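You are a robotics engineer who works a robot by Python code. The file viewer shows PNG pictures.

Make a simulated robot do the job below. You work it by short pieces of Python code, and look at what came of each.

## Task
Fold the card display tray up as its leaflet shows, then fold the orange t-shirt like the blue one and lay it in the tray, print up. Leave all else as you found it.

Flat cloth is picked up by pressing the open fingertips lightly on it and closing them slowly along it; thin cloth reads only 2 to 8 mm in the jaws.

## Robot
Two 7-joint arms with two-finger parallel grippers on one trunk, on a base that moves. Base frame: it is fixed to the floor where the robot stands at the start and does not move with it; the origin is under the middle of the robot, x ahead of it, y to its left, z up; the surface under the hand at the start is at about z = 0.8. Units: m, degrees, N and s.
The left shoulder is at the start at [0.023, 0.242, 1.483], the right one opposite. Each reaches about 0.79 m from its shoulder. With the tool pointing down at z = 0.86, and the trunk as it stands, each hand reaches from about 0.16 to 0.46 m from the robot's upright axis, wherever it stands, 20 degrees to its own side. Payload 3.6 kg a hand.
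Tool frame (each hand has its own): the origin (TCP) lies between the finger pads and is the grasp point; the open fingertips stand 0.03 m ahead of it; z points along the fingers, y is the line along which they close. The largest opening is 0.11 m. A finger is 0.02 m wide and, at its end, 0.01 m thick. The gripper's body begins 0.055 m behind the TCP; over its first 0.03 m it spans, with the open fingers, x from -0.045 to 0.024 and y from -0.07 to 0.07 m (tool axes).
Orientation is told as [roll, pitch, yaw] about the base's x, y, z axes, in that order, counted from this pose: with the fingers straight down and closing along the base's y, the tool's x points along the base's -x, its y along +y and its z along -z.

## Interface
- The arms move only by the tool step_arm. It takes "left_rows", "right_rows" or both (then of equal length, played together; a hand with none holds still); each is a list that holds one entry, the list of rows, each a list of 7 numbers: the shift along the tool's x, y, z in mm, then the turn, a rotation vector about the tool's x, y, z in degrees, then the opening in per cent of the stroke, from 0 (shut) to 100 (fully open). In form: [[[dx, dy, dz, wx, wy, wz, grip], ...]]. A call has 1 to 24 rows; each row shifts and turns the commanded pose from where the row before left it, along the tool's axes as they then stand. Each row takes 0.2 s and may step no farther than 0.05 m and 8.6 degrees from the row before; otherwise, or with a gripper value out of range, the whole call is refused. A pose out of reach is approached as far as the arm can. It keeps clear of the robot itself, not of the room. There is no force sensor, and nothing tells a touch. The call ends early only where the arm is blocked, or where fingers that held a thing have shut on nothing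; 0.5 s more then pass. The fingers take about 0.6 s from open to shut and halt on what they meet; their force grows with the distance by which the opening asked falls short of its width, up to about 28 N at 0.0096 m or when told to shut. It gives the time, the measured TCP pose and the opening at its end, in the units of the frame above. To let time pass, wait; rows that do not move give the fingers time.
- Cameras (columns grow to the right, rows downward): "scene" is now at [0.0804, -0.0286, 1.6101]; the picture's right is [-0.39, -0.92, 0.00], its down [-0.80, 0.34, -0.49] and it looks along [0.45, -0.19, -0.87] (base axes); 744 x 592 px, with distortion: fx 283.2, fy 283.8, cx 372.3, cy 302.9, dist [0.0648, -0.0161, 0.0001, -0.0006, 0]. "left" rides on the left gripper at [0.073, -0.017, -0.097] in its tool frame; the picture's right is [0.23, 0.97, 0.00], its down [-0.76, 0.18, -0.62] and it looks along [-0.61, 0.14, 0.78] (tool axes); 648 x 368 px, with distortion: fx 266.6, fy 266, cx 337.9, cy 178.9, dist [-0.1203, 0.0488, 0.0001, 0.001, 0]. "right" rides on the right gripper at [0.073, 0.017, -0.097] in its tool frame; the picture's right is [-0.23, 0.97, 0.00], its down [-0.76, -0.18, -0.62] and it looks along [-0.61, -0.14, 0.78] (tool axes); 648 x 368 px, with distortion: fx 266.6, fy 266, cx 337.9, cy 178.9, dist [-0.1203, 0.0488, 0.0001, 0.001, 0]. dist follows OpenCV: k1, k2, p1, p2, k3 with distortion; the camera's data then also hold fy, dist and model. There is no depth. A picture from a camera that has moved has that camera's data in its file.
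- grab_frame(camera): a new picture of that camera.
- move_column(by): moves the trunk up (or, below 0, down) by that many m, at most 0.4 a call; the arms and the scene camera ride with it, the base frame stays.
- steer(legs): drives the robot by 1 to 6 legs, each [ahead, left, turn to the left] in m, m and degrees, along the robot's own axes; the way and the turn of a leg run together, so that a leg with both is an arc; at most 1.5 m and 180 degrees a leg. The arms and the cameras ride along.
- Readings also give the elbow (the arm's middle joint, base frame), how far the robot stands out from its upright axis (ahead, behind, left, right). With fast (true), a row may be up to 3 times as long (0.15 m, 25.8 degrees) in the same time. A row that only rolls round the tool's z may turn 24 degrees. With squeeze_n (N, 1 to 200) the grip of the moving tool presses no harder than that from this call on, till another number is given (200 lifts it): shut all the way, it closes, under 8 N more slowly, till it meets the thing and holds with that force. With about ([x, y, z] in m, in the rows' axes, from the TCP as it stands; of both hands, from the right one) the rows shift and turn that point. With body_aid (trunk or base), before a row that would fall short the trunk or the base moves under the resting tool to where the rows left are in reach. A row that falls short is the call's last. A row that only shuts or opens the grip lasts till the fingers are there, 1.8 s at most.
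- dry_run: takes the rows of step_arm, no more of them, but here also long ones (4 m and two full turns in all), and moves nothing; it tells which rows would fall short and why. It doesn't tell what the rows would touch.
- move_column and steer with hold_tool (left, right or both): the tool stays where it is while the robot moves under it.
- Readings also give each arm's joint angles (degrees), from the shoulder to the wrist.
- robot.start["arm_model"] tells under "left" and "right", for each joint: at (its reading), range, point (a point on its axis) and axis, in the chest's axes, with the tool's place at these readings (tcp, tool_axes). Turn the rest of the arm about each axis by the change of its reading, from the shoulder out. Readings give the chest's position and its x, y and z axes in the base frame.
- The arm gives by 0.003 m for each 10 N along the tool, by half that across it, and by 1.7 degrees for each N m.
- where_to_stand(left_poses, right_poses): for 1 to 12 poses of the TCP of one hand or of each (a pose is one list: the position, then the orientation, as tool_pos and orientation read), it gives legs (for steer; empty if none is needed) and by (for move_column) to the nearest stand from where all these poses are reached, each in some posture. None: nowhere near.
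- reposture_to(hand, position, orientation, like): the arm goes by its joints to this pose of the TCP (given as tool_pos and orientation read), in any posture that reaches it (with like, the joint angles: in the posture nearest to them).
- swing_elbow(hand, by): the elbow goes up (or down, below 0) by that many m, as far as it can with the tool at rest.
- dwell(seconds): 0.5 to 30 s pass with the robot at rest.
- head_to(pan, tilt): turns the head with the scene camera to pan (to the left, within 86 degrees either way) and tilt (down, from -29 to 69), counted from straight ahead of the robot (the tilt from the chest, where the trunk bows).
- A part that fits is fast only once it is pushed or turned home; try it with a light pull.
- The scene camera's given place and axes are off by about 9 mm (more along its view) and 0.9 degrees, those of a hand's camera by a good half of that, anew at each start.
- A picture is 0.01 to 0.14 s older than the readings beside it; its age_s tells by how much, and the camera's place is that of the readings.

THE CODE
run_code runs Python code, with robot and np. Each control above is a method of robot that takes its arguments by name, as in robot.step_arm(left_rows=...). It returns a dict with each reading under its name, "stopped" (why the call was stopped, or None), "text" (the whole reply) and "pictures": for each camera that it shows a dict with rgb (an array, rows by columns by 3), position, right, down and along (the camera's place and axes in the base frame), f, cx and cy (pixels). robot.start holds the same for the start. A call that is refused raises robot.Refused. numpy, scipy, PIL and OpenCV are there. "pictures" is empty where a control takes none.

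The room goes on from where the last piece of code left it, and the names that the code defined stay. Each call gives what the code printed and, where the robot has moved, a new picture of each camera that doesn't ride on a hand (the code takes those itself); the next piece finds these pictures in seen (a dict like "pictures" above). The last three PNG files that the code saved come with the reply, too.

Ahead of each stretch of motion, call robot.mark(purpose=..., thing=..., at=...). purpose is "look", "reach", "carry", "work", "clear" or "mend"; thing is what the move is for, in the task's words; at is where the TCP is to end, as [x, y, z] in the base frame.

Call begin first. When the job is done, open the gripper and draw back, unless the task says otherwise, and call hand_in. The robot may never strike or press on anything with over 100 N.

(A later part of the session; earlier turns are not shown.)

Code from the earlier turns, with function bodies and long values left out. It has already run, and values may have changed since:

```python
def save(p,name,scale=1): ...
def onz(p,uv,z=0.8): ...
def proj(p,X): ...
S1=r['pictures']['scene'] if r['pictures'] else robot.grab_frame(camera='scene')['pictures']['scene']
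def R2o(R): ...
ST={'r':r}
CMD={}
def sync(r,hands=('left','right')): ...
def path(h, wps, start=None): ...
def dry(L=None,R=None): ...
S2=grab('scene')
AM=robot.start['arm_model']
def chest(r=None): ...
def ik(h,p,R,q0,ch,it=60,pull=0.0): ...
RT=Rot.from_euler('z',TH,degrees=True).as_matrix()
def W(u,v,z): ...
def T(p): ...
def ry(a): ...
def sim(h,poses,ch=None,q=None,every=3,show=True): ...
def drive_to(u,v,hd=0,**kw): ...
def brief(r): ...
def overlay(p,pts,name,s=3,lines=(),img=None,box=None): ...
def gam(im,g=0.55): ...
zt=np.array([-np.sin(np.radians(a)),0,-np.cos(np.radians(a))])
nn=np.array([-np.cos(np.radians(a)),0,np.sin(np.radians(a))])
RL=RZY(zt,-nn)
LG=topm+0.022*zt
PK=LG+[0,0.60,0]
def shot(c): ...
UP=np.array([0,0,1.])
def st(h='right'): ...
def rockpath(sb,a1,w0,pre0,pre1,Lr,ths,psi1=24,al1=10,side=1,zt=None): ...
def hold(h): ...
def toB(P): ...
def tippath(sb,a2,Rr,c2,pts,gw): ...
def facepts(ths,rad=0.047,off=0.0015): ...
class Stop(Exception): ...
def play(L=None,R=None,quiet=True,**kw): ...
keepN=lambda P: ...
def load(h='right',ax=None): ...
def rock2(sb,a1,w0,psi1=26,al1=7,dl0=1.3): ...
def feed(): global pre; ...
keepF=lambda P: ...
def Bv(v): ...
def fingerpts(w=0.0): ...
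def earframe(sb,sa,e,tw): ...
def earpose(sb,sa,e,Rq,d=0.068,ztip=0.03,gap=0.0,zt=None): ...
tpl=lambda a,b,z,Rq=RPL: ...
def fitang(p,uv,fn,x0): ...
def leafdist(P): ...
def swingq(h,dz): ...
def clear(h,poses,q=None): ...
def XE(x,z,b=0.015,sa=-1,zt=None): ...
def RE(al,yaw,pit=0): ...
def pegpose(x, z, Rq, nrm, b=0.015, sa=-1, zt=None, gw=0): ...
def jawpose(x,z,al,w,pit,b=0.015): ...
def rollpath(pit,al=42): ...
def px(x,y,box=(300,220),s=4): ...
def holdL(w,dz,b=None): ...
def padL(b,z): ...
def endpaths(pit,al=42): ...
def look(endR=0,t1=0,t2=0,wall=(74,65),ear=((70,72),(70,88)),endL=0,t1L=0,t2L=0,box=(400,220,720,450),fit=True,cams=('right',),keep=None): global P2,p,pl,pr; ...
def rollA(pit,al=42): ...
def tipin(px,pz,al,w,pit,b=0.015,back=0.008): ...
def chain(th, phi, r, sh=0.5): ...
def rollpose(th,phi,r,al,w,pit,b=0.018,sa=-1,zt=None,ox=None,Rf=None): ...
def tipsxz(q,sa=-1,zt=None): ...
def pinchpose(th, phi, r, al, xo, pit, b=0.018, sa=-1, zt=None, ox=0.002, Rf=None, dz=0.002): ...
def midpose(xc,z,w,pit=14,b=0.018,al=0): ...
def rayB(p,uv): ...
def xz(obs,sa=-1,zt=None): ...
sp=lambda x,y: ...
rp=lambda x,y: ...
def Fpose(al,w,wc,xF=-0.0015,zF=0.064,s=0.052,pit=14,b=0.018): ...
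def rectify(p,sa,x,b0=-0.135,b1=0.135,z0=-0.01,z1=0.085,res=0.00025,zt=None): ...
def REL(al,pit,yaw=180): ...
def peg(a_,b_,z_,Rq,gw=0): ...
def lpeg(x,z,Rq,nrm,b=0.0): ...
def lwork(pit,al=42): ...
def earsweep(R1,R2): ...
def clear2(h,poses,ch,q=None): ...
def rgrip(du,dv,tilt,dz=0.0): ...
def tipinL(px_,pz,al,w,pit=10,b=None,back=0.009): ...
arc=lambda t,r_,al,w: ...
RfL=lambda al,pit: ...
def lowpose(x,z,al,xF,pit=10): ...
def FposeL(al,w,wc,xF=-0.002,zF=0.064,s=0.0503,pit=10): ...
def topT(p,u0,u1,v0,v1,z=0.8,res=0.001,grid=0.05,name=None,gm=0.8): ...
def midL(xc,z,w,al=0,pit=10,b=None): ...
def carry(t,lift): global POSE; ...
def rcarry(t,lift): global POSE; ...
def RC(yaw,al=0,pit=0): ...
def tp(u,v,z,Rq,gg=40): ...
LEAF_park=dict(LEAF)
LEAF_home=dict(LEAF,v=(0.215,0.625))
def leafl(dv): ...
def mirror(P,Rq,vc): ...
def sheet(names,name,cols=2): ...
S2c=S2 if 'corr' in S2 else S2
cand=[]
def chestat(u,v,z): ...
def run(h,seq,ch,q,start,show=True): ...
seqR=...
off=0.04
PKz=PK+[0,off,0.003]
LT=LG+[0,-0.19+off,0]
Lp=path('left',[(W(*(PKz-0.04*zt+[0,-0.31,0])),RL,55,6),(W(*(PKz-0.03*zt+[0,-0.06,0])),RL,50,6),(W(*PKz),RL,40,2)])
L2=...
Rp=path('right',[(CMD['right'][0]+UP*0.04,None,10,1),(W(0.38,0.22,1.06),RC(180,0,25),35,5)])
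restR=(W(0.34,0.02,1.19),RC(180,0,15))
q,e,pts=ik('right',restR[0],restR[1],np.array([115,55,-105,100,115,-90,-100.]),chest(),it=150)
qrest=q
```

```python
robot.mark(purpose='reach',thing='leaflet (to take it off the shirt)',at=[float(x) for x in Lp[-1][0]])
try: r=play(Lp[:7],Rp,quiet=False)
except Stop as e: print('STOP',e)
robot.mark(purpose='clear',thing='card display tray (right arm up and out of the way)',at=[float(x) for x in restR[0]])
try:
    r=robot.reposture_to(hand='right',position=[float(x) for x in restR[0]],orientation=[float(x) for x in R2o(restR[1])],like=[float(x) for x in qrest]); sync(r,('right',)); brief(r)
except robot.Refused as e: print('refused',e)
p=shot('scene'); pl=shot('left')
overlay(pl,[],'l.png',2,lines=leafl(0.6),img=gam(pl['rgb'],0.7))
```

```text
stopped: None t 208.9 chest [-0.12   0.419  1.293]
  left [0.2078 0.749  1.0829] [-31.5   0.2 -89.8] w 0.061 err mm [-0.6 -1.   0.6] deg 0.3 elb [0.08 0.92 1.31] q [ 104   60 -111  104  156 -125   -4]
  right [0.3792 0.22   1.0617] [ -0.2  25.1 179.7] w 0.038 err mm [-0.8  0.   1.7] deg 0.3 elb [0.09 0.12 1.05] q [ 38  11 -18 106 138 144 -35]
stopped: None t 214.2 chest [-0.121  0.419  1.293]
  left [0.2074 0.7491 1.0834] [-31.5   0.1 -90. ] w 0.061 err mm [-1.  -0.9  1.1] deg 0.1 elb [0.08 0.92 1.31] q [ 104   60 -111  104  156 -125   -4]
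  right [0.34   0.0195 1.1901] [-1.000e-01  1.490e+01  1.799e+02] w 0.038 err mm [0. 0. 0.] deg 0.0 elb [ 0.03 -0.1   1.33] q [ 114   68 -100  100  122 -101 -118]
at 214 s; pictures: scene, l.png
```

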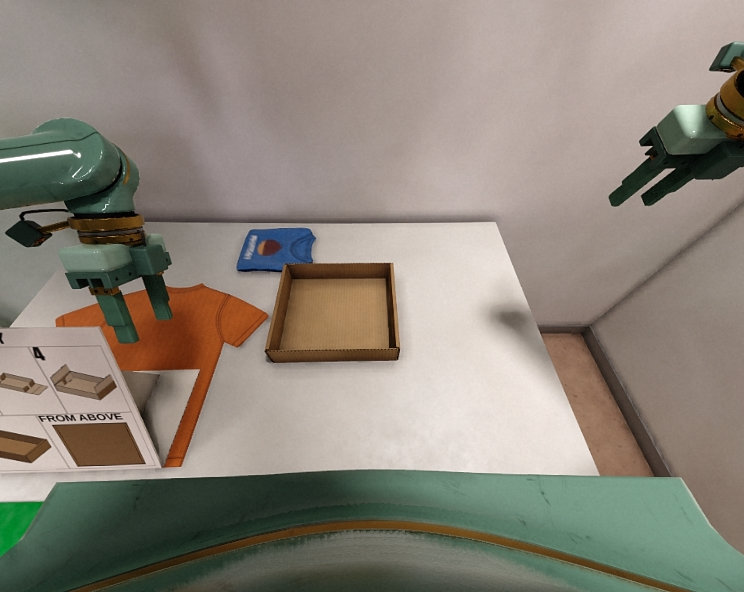

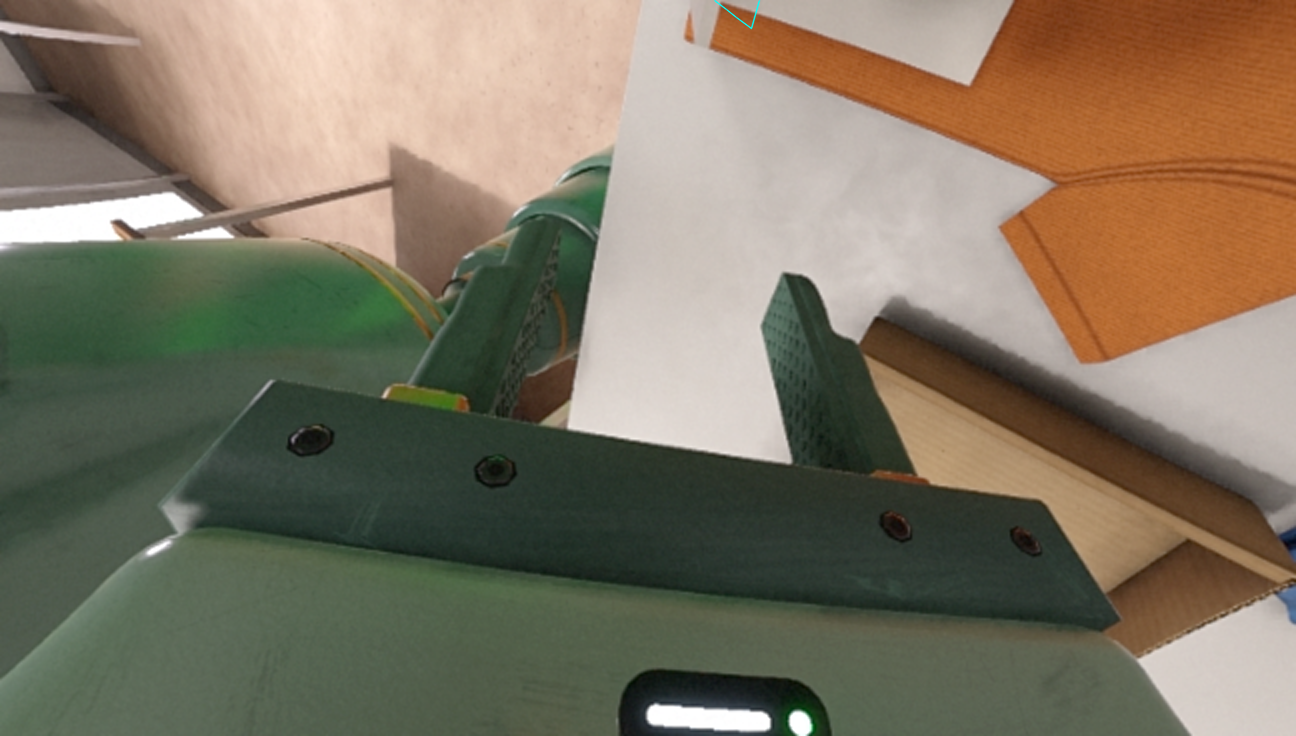

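```python
def tri2(obs):
    A=np.zeros((3,3));B=np.zeros(3)
    for p_,uv in obs:
        c=np.array(p_['position']); d=onz(p_,uv,0.0)[0]-c; d/=np.linalg.norm(d); Mx=np.eye(3)-np.outer(d,d); A+=Mx;B+=Mx@c
    return np.linalg.solve(A,B)
X=T(tri2([(p,[100.2,325.6]),(pl,[351.3,23])])); print(np.round(X,4),'off the grasp plane',round(float((X-PKz)@nn),4),'depth',round(float((PKz-X)@zt),4))
if abs((X-PKz)@nn)<0.012:
    sh=float((X-PKz)@nn)*nn; shw=RT@sh
    Lq=[(q[0]+shw,q[1],q[2]) for q in Lp[7:]]; Lq+=[(Lq[-1][0],RL,0)]
    r=dry(Lq,None)
    if 'every row' in r['text']:
        robot.mark(purpose='reach',thing='leaflet (to take it off the shirt)',at=[float(x) for x in Lq[-1][0]])
        try: r=play(Lq,None,quiet=False)
        except Stop as e: print('STOP',e)
        st('left'); pl=shot('left'); overlay(pl,[],'l.png',2,img=gam(pl['rgb'],0.7))
```

```text
[0.1924 0.8072 1.0667] off the grasp plane 0.0055 depth 0.0183
every row is in reach
stopped: None t 216.9 chest [-0.12   0.42   1.293]
  left [0.1816 1.0596 1.0522] [-31.4   0.  -89.9] w 0.0029 err mm [-1.3 -0.4  1.1] deg 0.1 elb [0.02 0.95 1.28] q [  91   73 -103   57  140 -135  -56]
  right [0.3401 0.0201 1.1902] [-1.000e-01  1.490e+01  1.799e+02] w 0.038 err mm [0.1 0.6 0.1] deg 0.0 elb [ 0.03 -0.1   1.33] q [ 114   68 -100  100  122 -101 -118]
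w 0.0029 err [-1.3 -0.4  1.1] tip [np.float64(1.0222), np.float64(1.0273)] rot [ 0.  -0.1  0.1] t 216.9
at 217 s; pictures: scene, l.png
```

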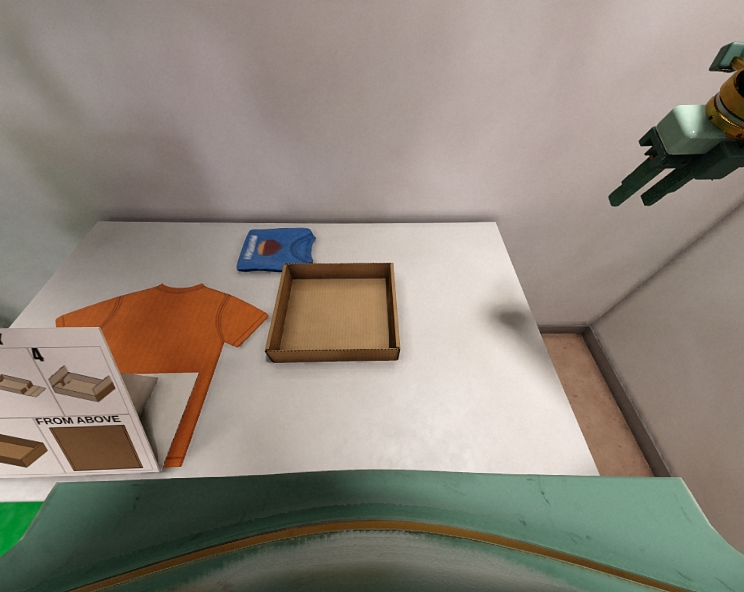

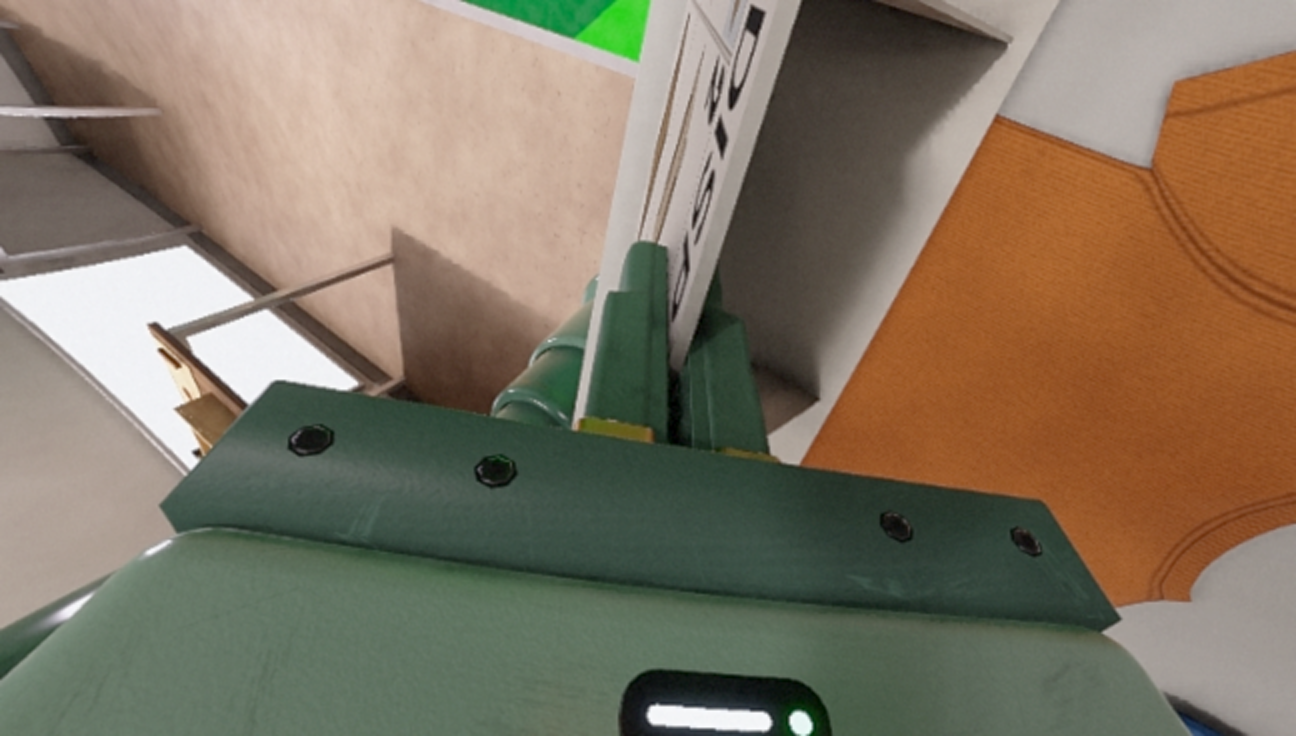

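```python
g0=T(CMD['left'][0]); LT=np.array([g0[0]+0.005,0.275,g0[2]-0.0025])
L2=path('left',[(W(*(g0+[0,0,0.014])),RL,0,1),(W(*(g0+[0,-0.015,0.034])),RL,0,1),(W(*(g0+[-0.003,-0.2,0.04])),RL,0),(W(*(LT+[-0.008,0.05,0.035])),RL,0),(W(*(LT+[-0.004,0.012,0.02])),RL,0,1),(W(*(LT+[0,0,0.007])),RL,0,1),(W(*LT),RL,0,1)])
r=dry(L2,None)
if 'every row' in r['text']:
    robot.mark(purpose='carry',thing='leaflet (off the shirt, to the right end of the table)',at=[float(x) for x in L2[-1][0]])
    try:
        r=play(L2[:4],None); p=shot('scene'); save(p,'a.png',1); st('left')
        r=play(L2[4:],None,quiet=False)
    except Stop as e: print('STOP',e)
    st('left'); p=shot('scene'); overlay(p,[],'s.png',2,lines=leafl(-0.19))
```

```text
every row is in reach
w 0.0029 err [-1.5 -0.8  1.1] tip [np.float64(1.0585), np.float64(1.0637)] rot [ 0.2 -0.2  0.2] t 218.1
stopped: None t 222.7 chest [-0.12   0.419  1.293]
  left [0.187  0.2737 1.0489] [-31.2   0.1 -89.9] w 0.0029 err mm [-0.9 -1.3  0.3] deg 0.3 elb [0.19 0.54 1.24] q [  84  -16  -92   59  149 -115   24]
  right [0.3402 0.0196 1.1899] [ -0.2  14.9 179.9] w 0.038 err mm [ 0.2  0.1 -0.2] deg 0.1 elb [ 0.03 -0.1   1.33] q [ 114   68 -100  100  122 -101 -118]
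w 0.0029 err [-0.9 -1.3  0.3] tip [np.float64(1.0188), np.float64(1.024)] rot [ 0.1 -0.3  0.1] t 222.7
at 223 s; pictures: scene, a.png, s.png
```

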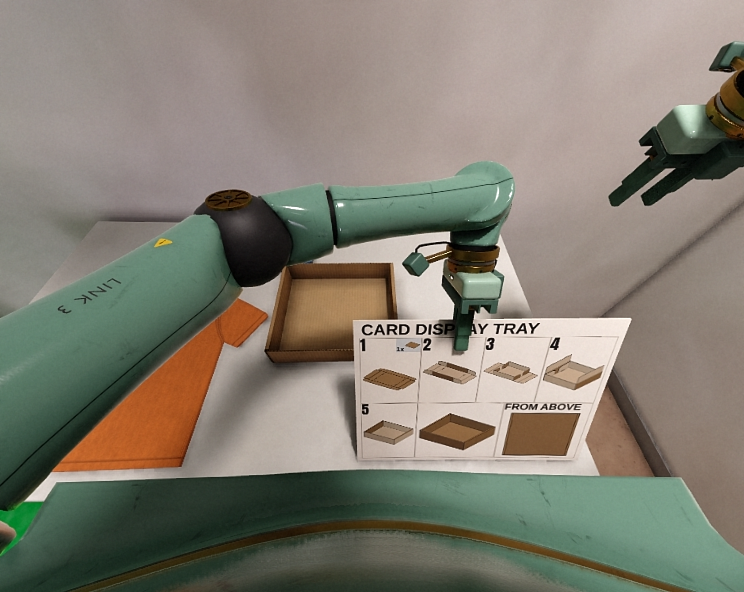

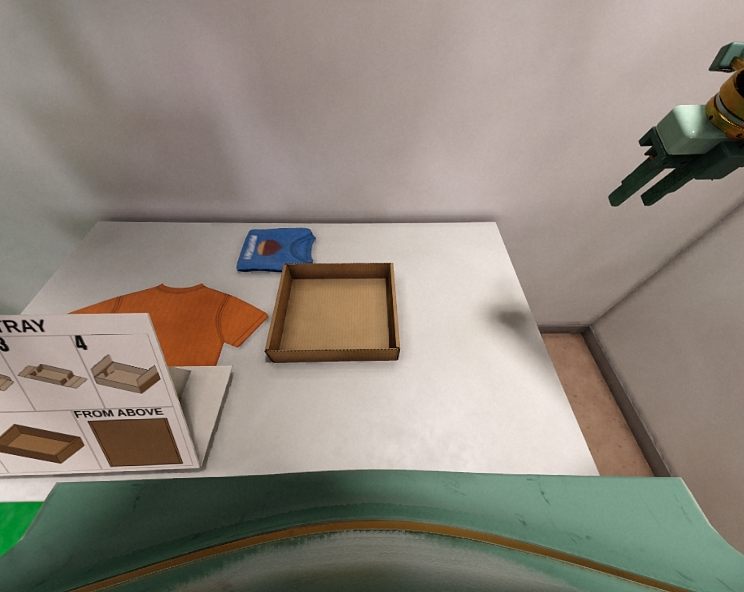

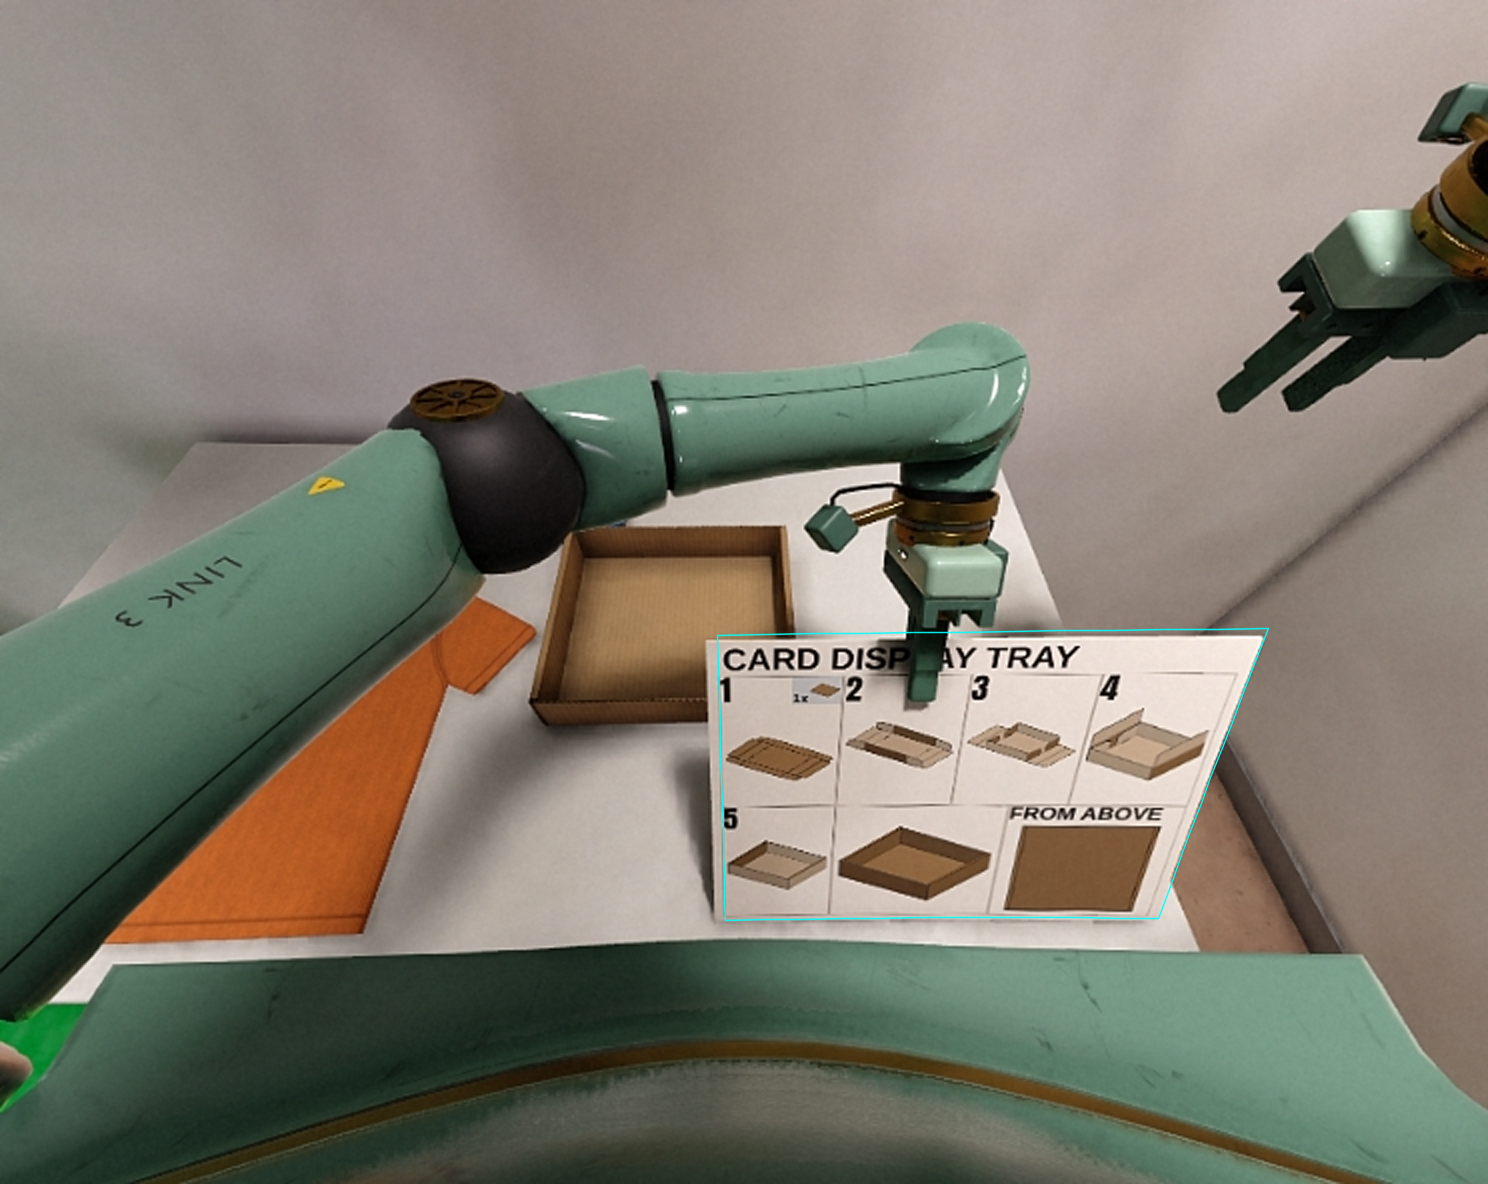

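```python
L3_=path('left',[(CMD['left'][0],RL,45,1),(W(*(LT-0.03*zt+[0,0.03,0])),RL,50,1),(W(*(LT-0.04*zt+[0,0.21,0])),RL,45,4),(W(0.2,0.56,1.07),RC(-90,0,-22),40,2)])
robot.mark(purpose='clear',thing='leaflet',at=[float(x) for x in L3_[-1][0]])
try: r=play(L3_,None,quiet=False)
except Stop as e: print('STOP',e)
p=shot('scene'); overlay(p,[],'s.png',2,lines=leafl(-0.19)); SP0=p
LEAF=dict(LEAF_home,v=(0.02,0.442))
print(ST['r']['robot x, y, heading'],np.round(T([*ST['r']['robot x, y, heading'][:2],0]),3))
```

```text
stopped: None t 225.6 chest [-0.121  0.42   1.293]
  left [0.199  0.5591 1.0705] [-22.1   0.  -89.8] w 0.0436 err mm [-1.  -0.9  0.5] deg 0.2 elb [0.16 0.83 1.26] q [  86   38  -89  112  143 -116   24]
  right [0.34   0.0202 1.1903] [-1.000e-01  1.490e+01  1.799e+02] w 0.038 err mm [-0.   0.7  0.2] deg 0.0 elb [ 0.03 -0.1   1.33] q [ 114   68 -100  100  122 -101 -118]
[0.0217, -0.0277, 6.5] [-0.143  0.418  0.   ]
at 226 s; pictures: scene, s.png
```

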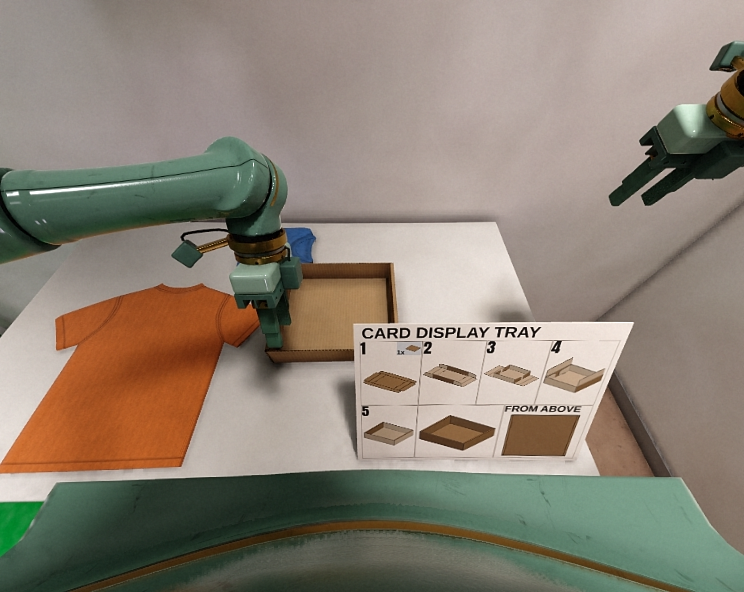

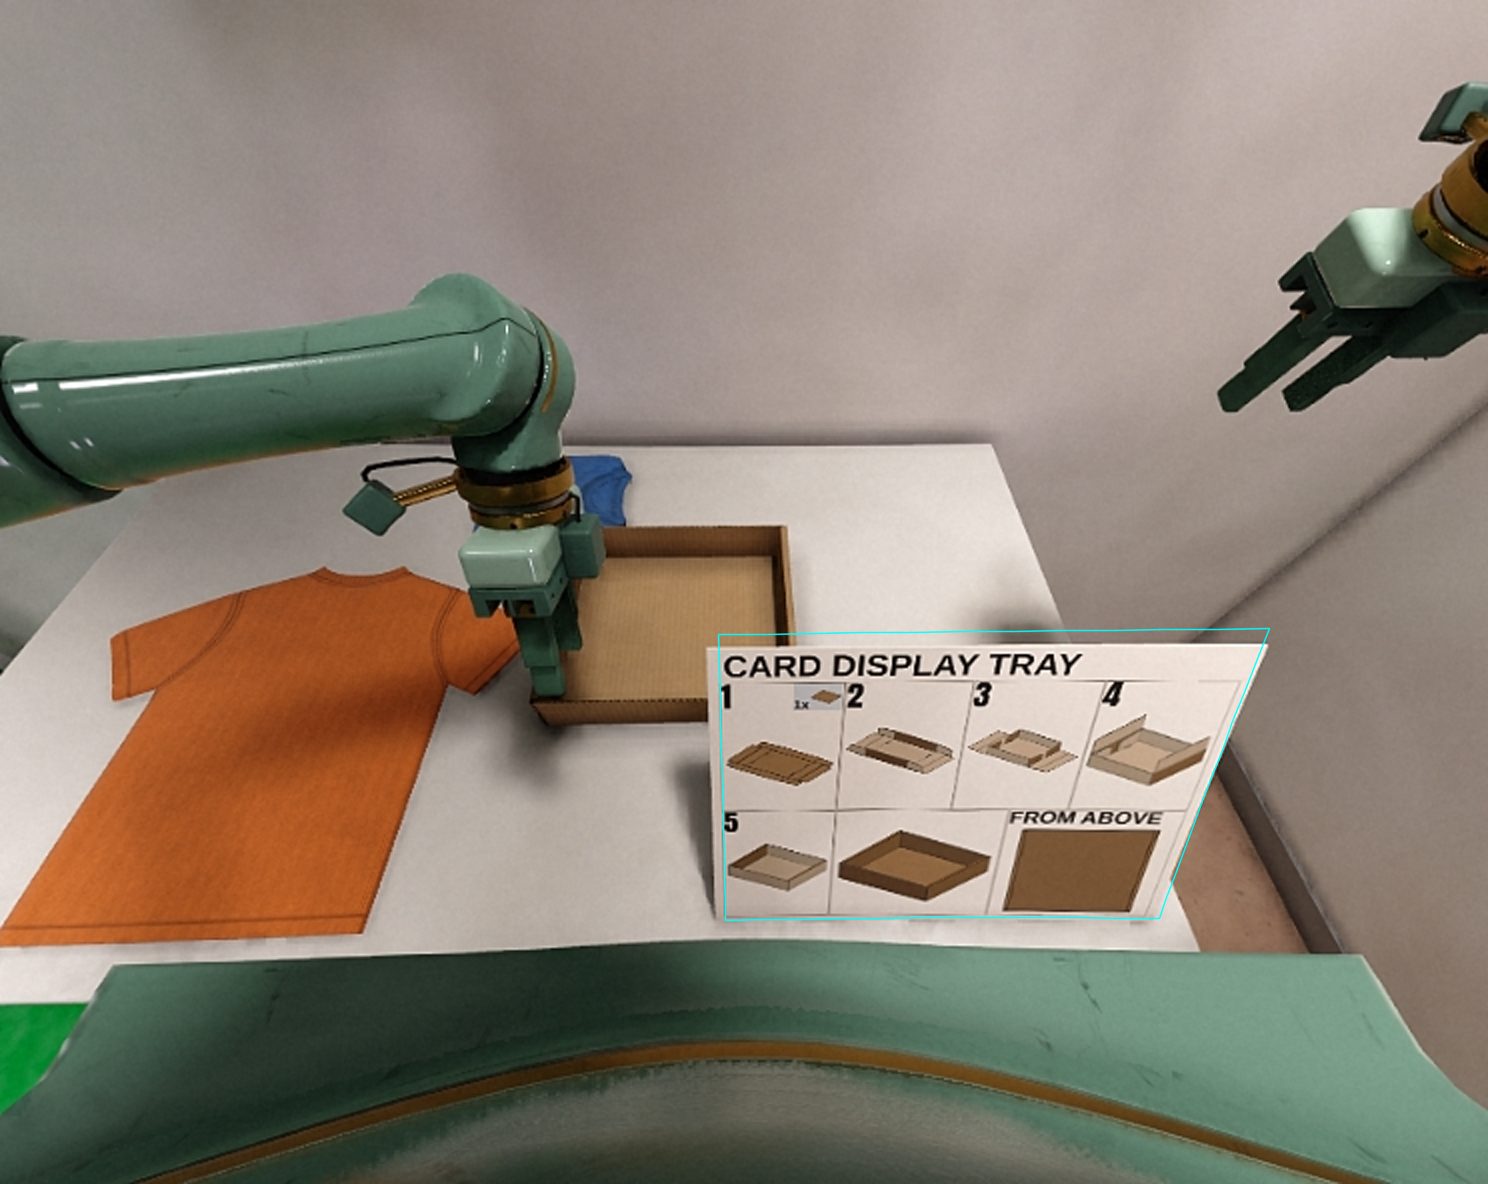

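```python
box_=[np.array([W(u_,v_,z_) for u_,v_ in ((-0.45,0.7),(0.3,0.7),(0.3,1.5),(-0.45,1.5),(-0.45,0.7))]) for z_ in (0.0,)]
overlay(S1,[],'a.png',2,lines=box_,img=gam(S1['rgb'],0.6)); overlay(S2,[],'b.png',2,lines=box_,img=gam(S2['rgb'],0.5))
```

```text
at 226 s; pictures: a.png, b.png
```

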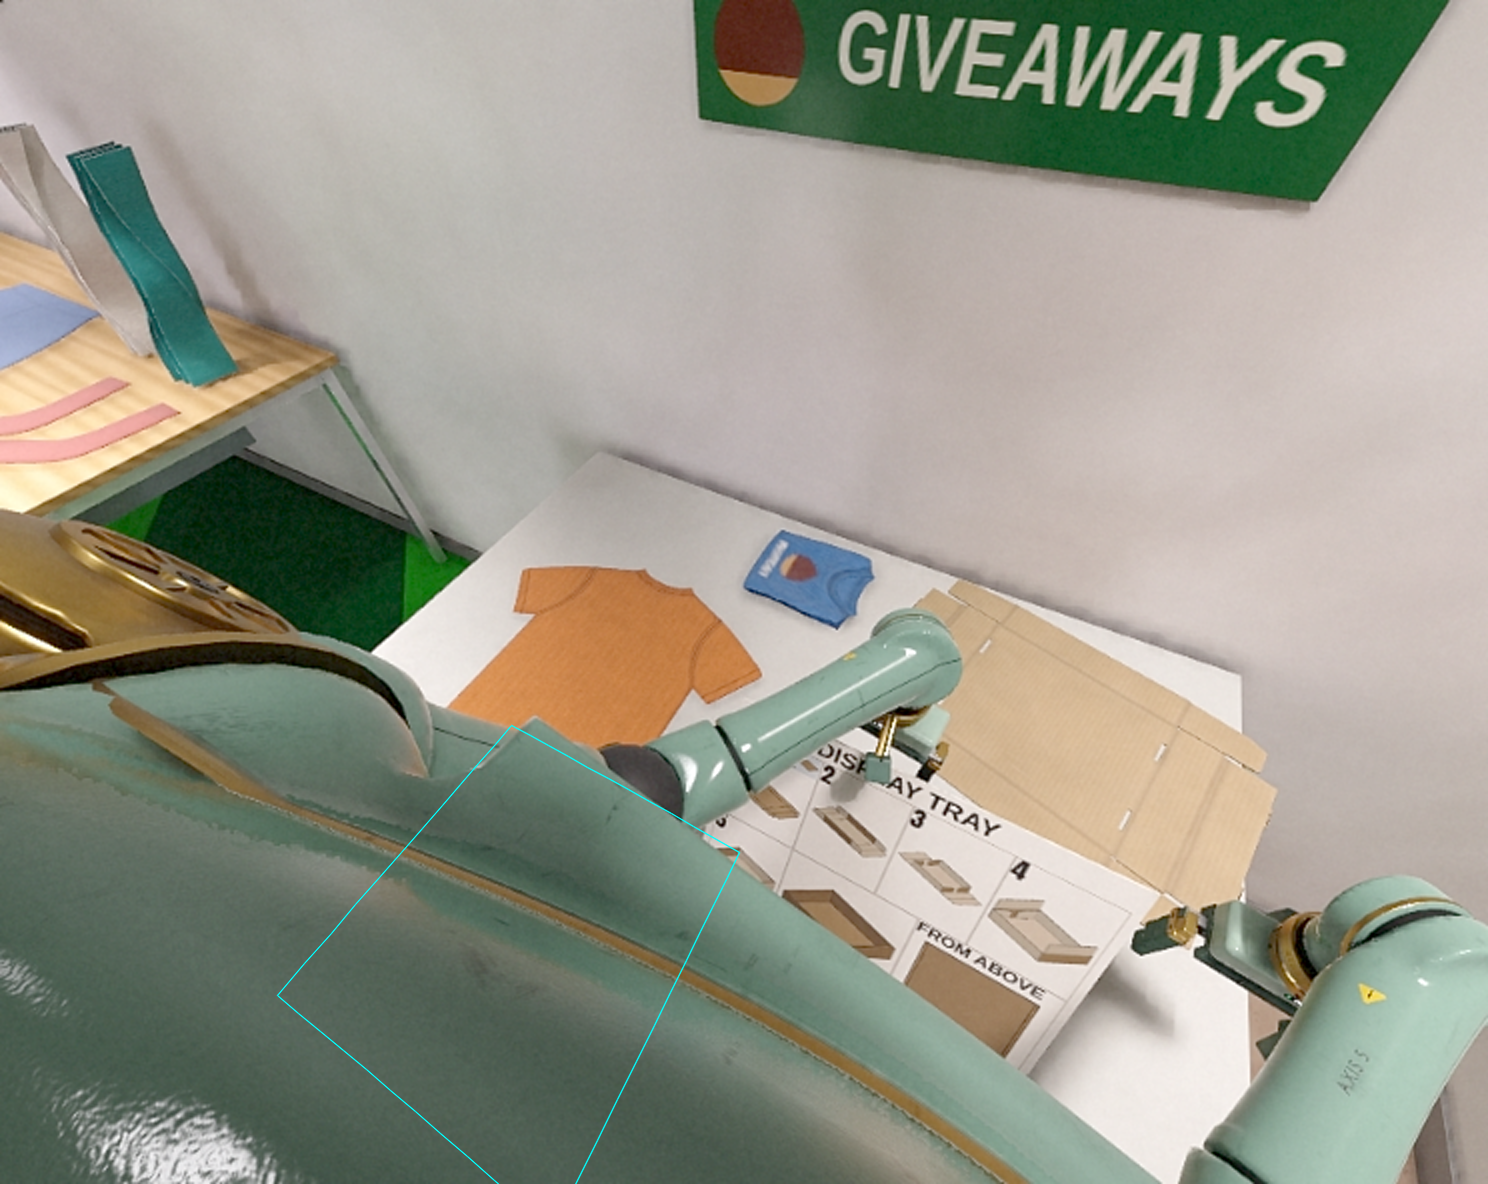

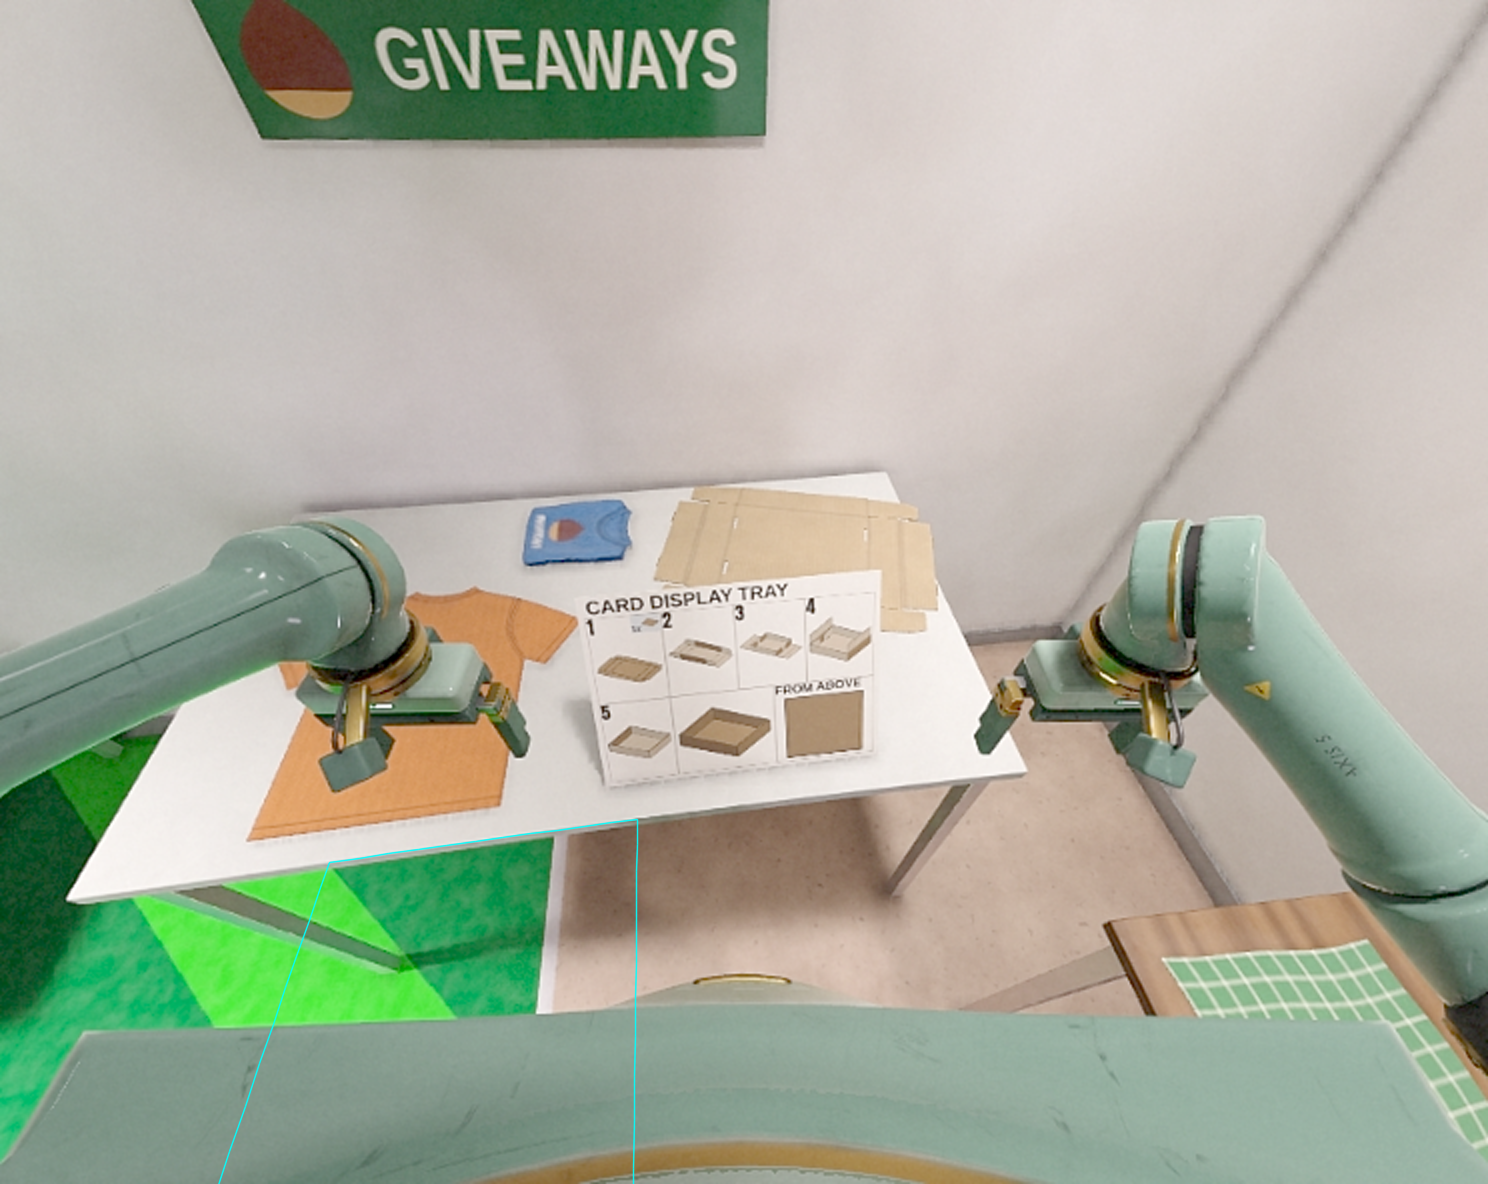

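```python
p=shot('scene')
save(p,'s.png',1.5)
```

```text
at 226 s; pictures: s.png
```

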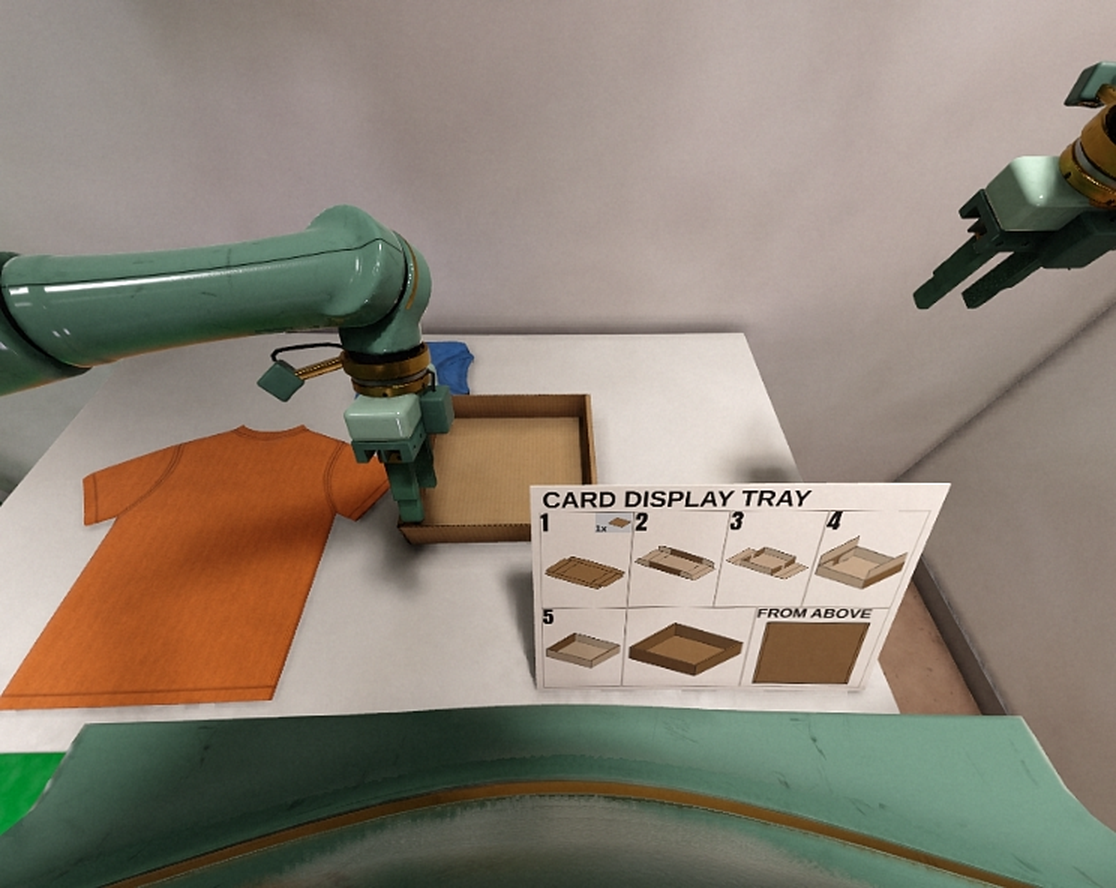

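```python
robot.mark(purpose='reach',thing='orange t-shirt',at=W(0.2,1.06,1.07).tolist())
r=drive_to(-0.15,0.925)
brief(r)
SA=shot('scene'); LA=shot('left'); RA=shot('right')
save(SA,'s.png',1.5); save(LA,'l.png',1.5); save(RA,'r.png',1.5)
```

```text
stopped None robot at [-0.154  0.926  0.   ] hd 0.2
stopped: None t 229.1 chest [-0.129  0.926  1.293]
  left [0.188  1.071  1.0713] [-22.1   0.1 -89. ] w 0.0436 err mm [0. 0. 0.] deg 0.0 elb [0.15 1.34 1.26] q [  86   38  -89  112  143 -116   24]
  right [0.337  0.5336 1.1896] [  -0.2   14.9 -179.3] w 0.038 err mm [0. 0. 0.] deg 0.0 elb [0.03 0.41 1.33] q [ 114   68 -100  100  122 -101 -118]
at 229 s; pictures: scene, s.png, l.png, r.png
```

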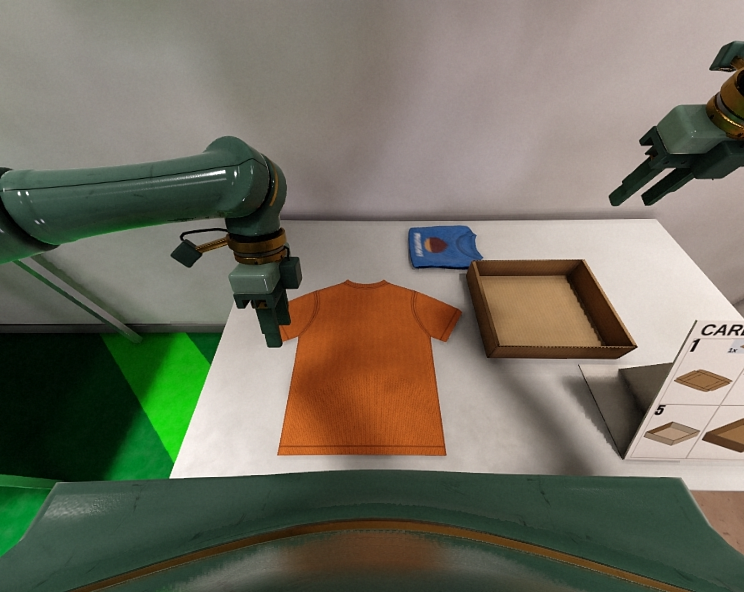

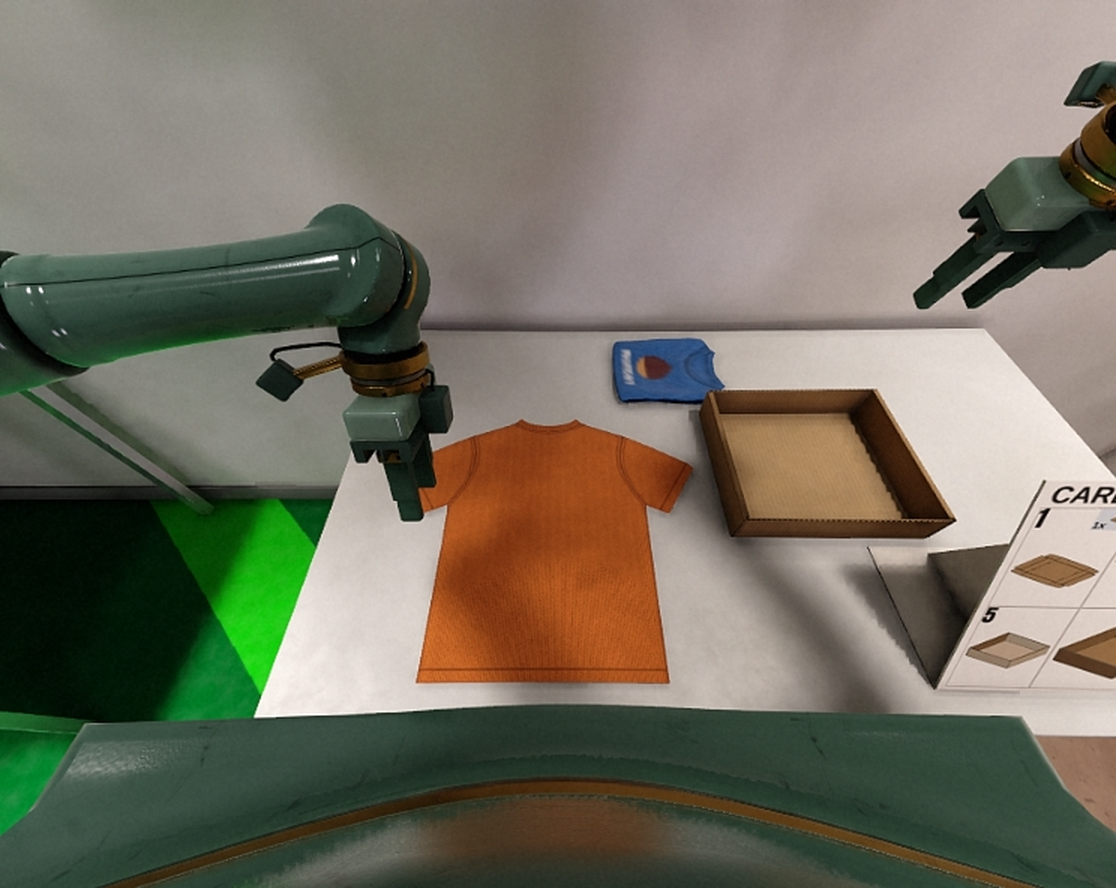

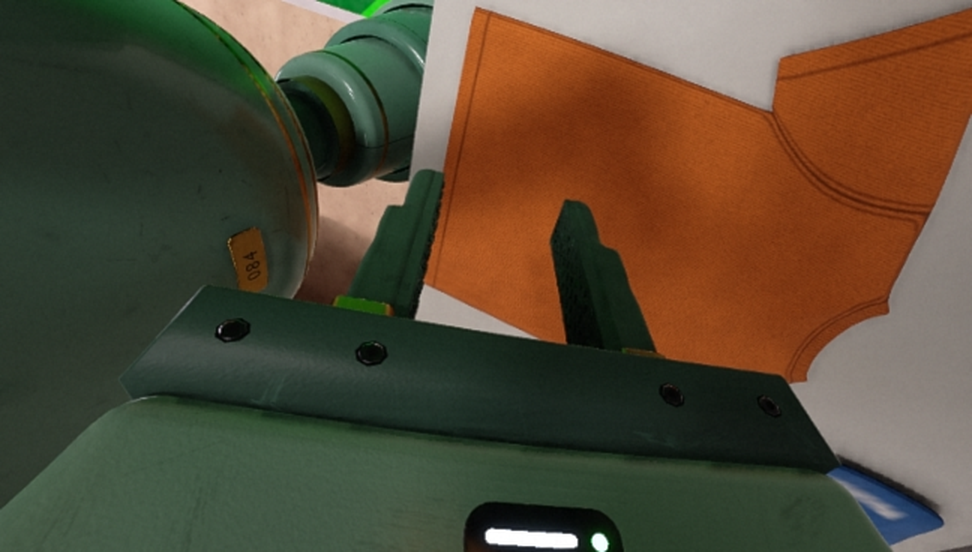

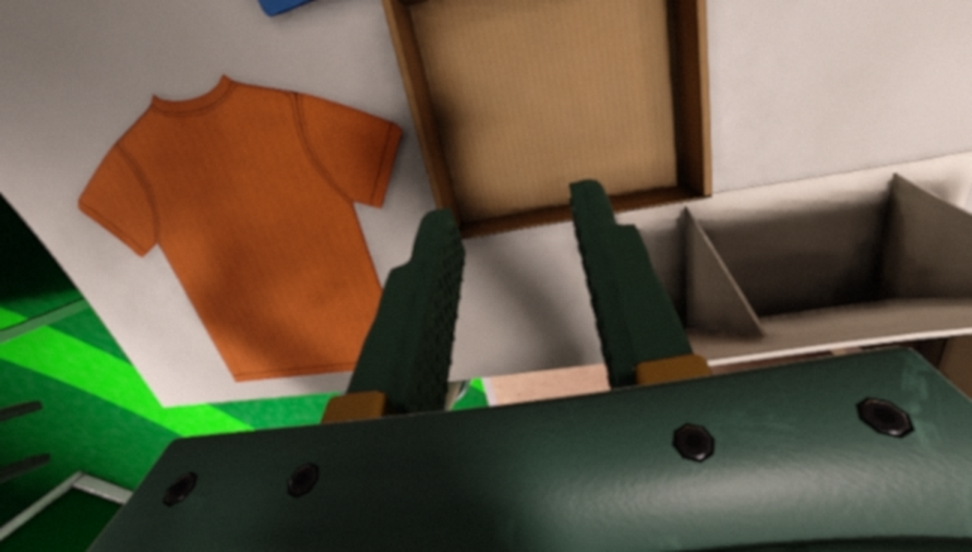

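```python
im=topT(SA,-0.02,0.76,0.5,1.3,z=0.801,res=0.0007,name='t.png')
im=topT(RA,-0.02,0.76,0.5,1.3,z=0.801,res=0.0008,name='t2.png')
im=topT(LA,-0.02,0.76,0.5,1.3,z=0.801,res=0.0008,name='t3.png')
```

```text
at 229 s; pictures: t.png, t2.png, t3.png
```

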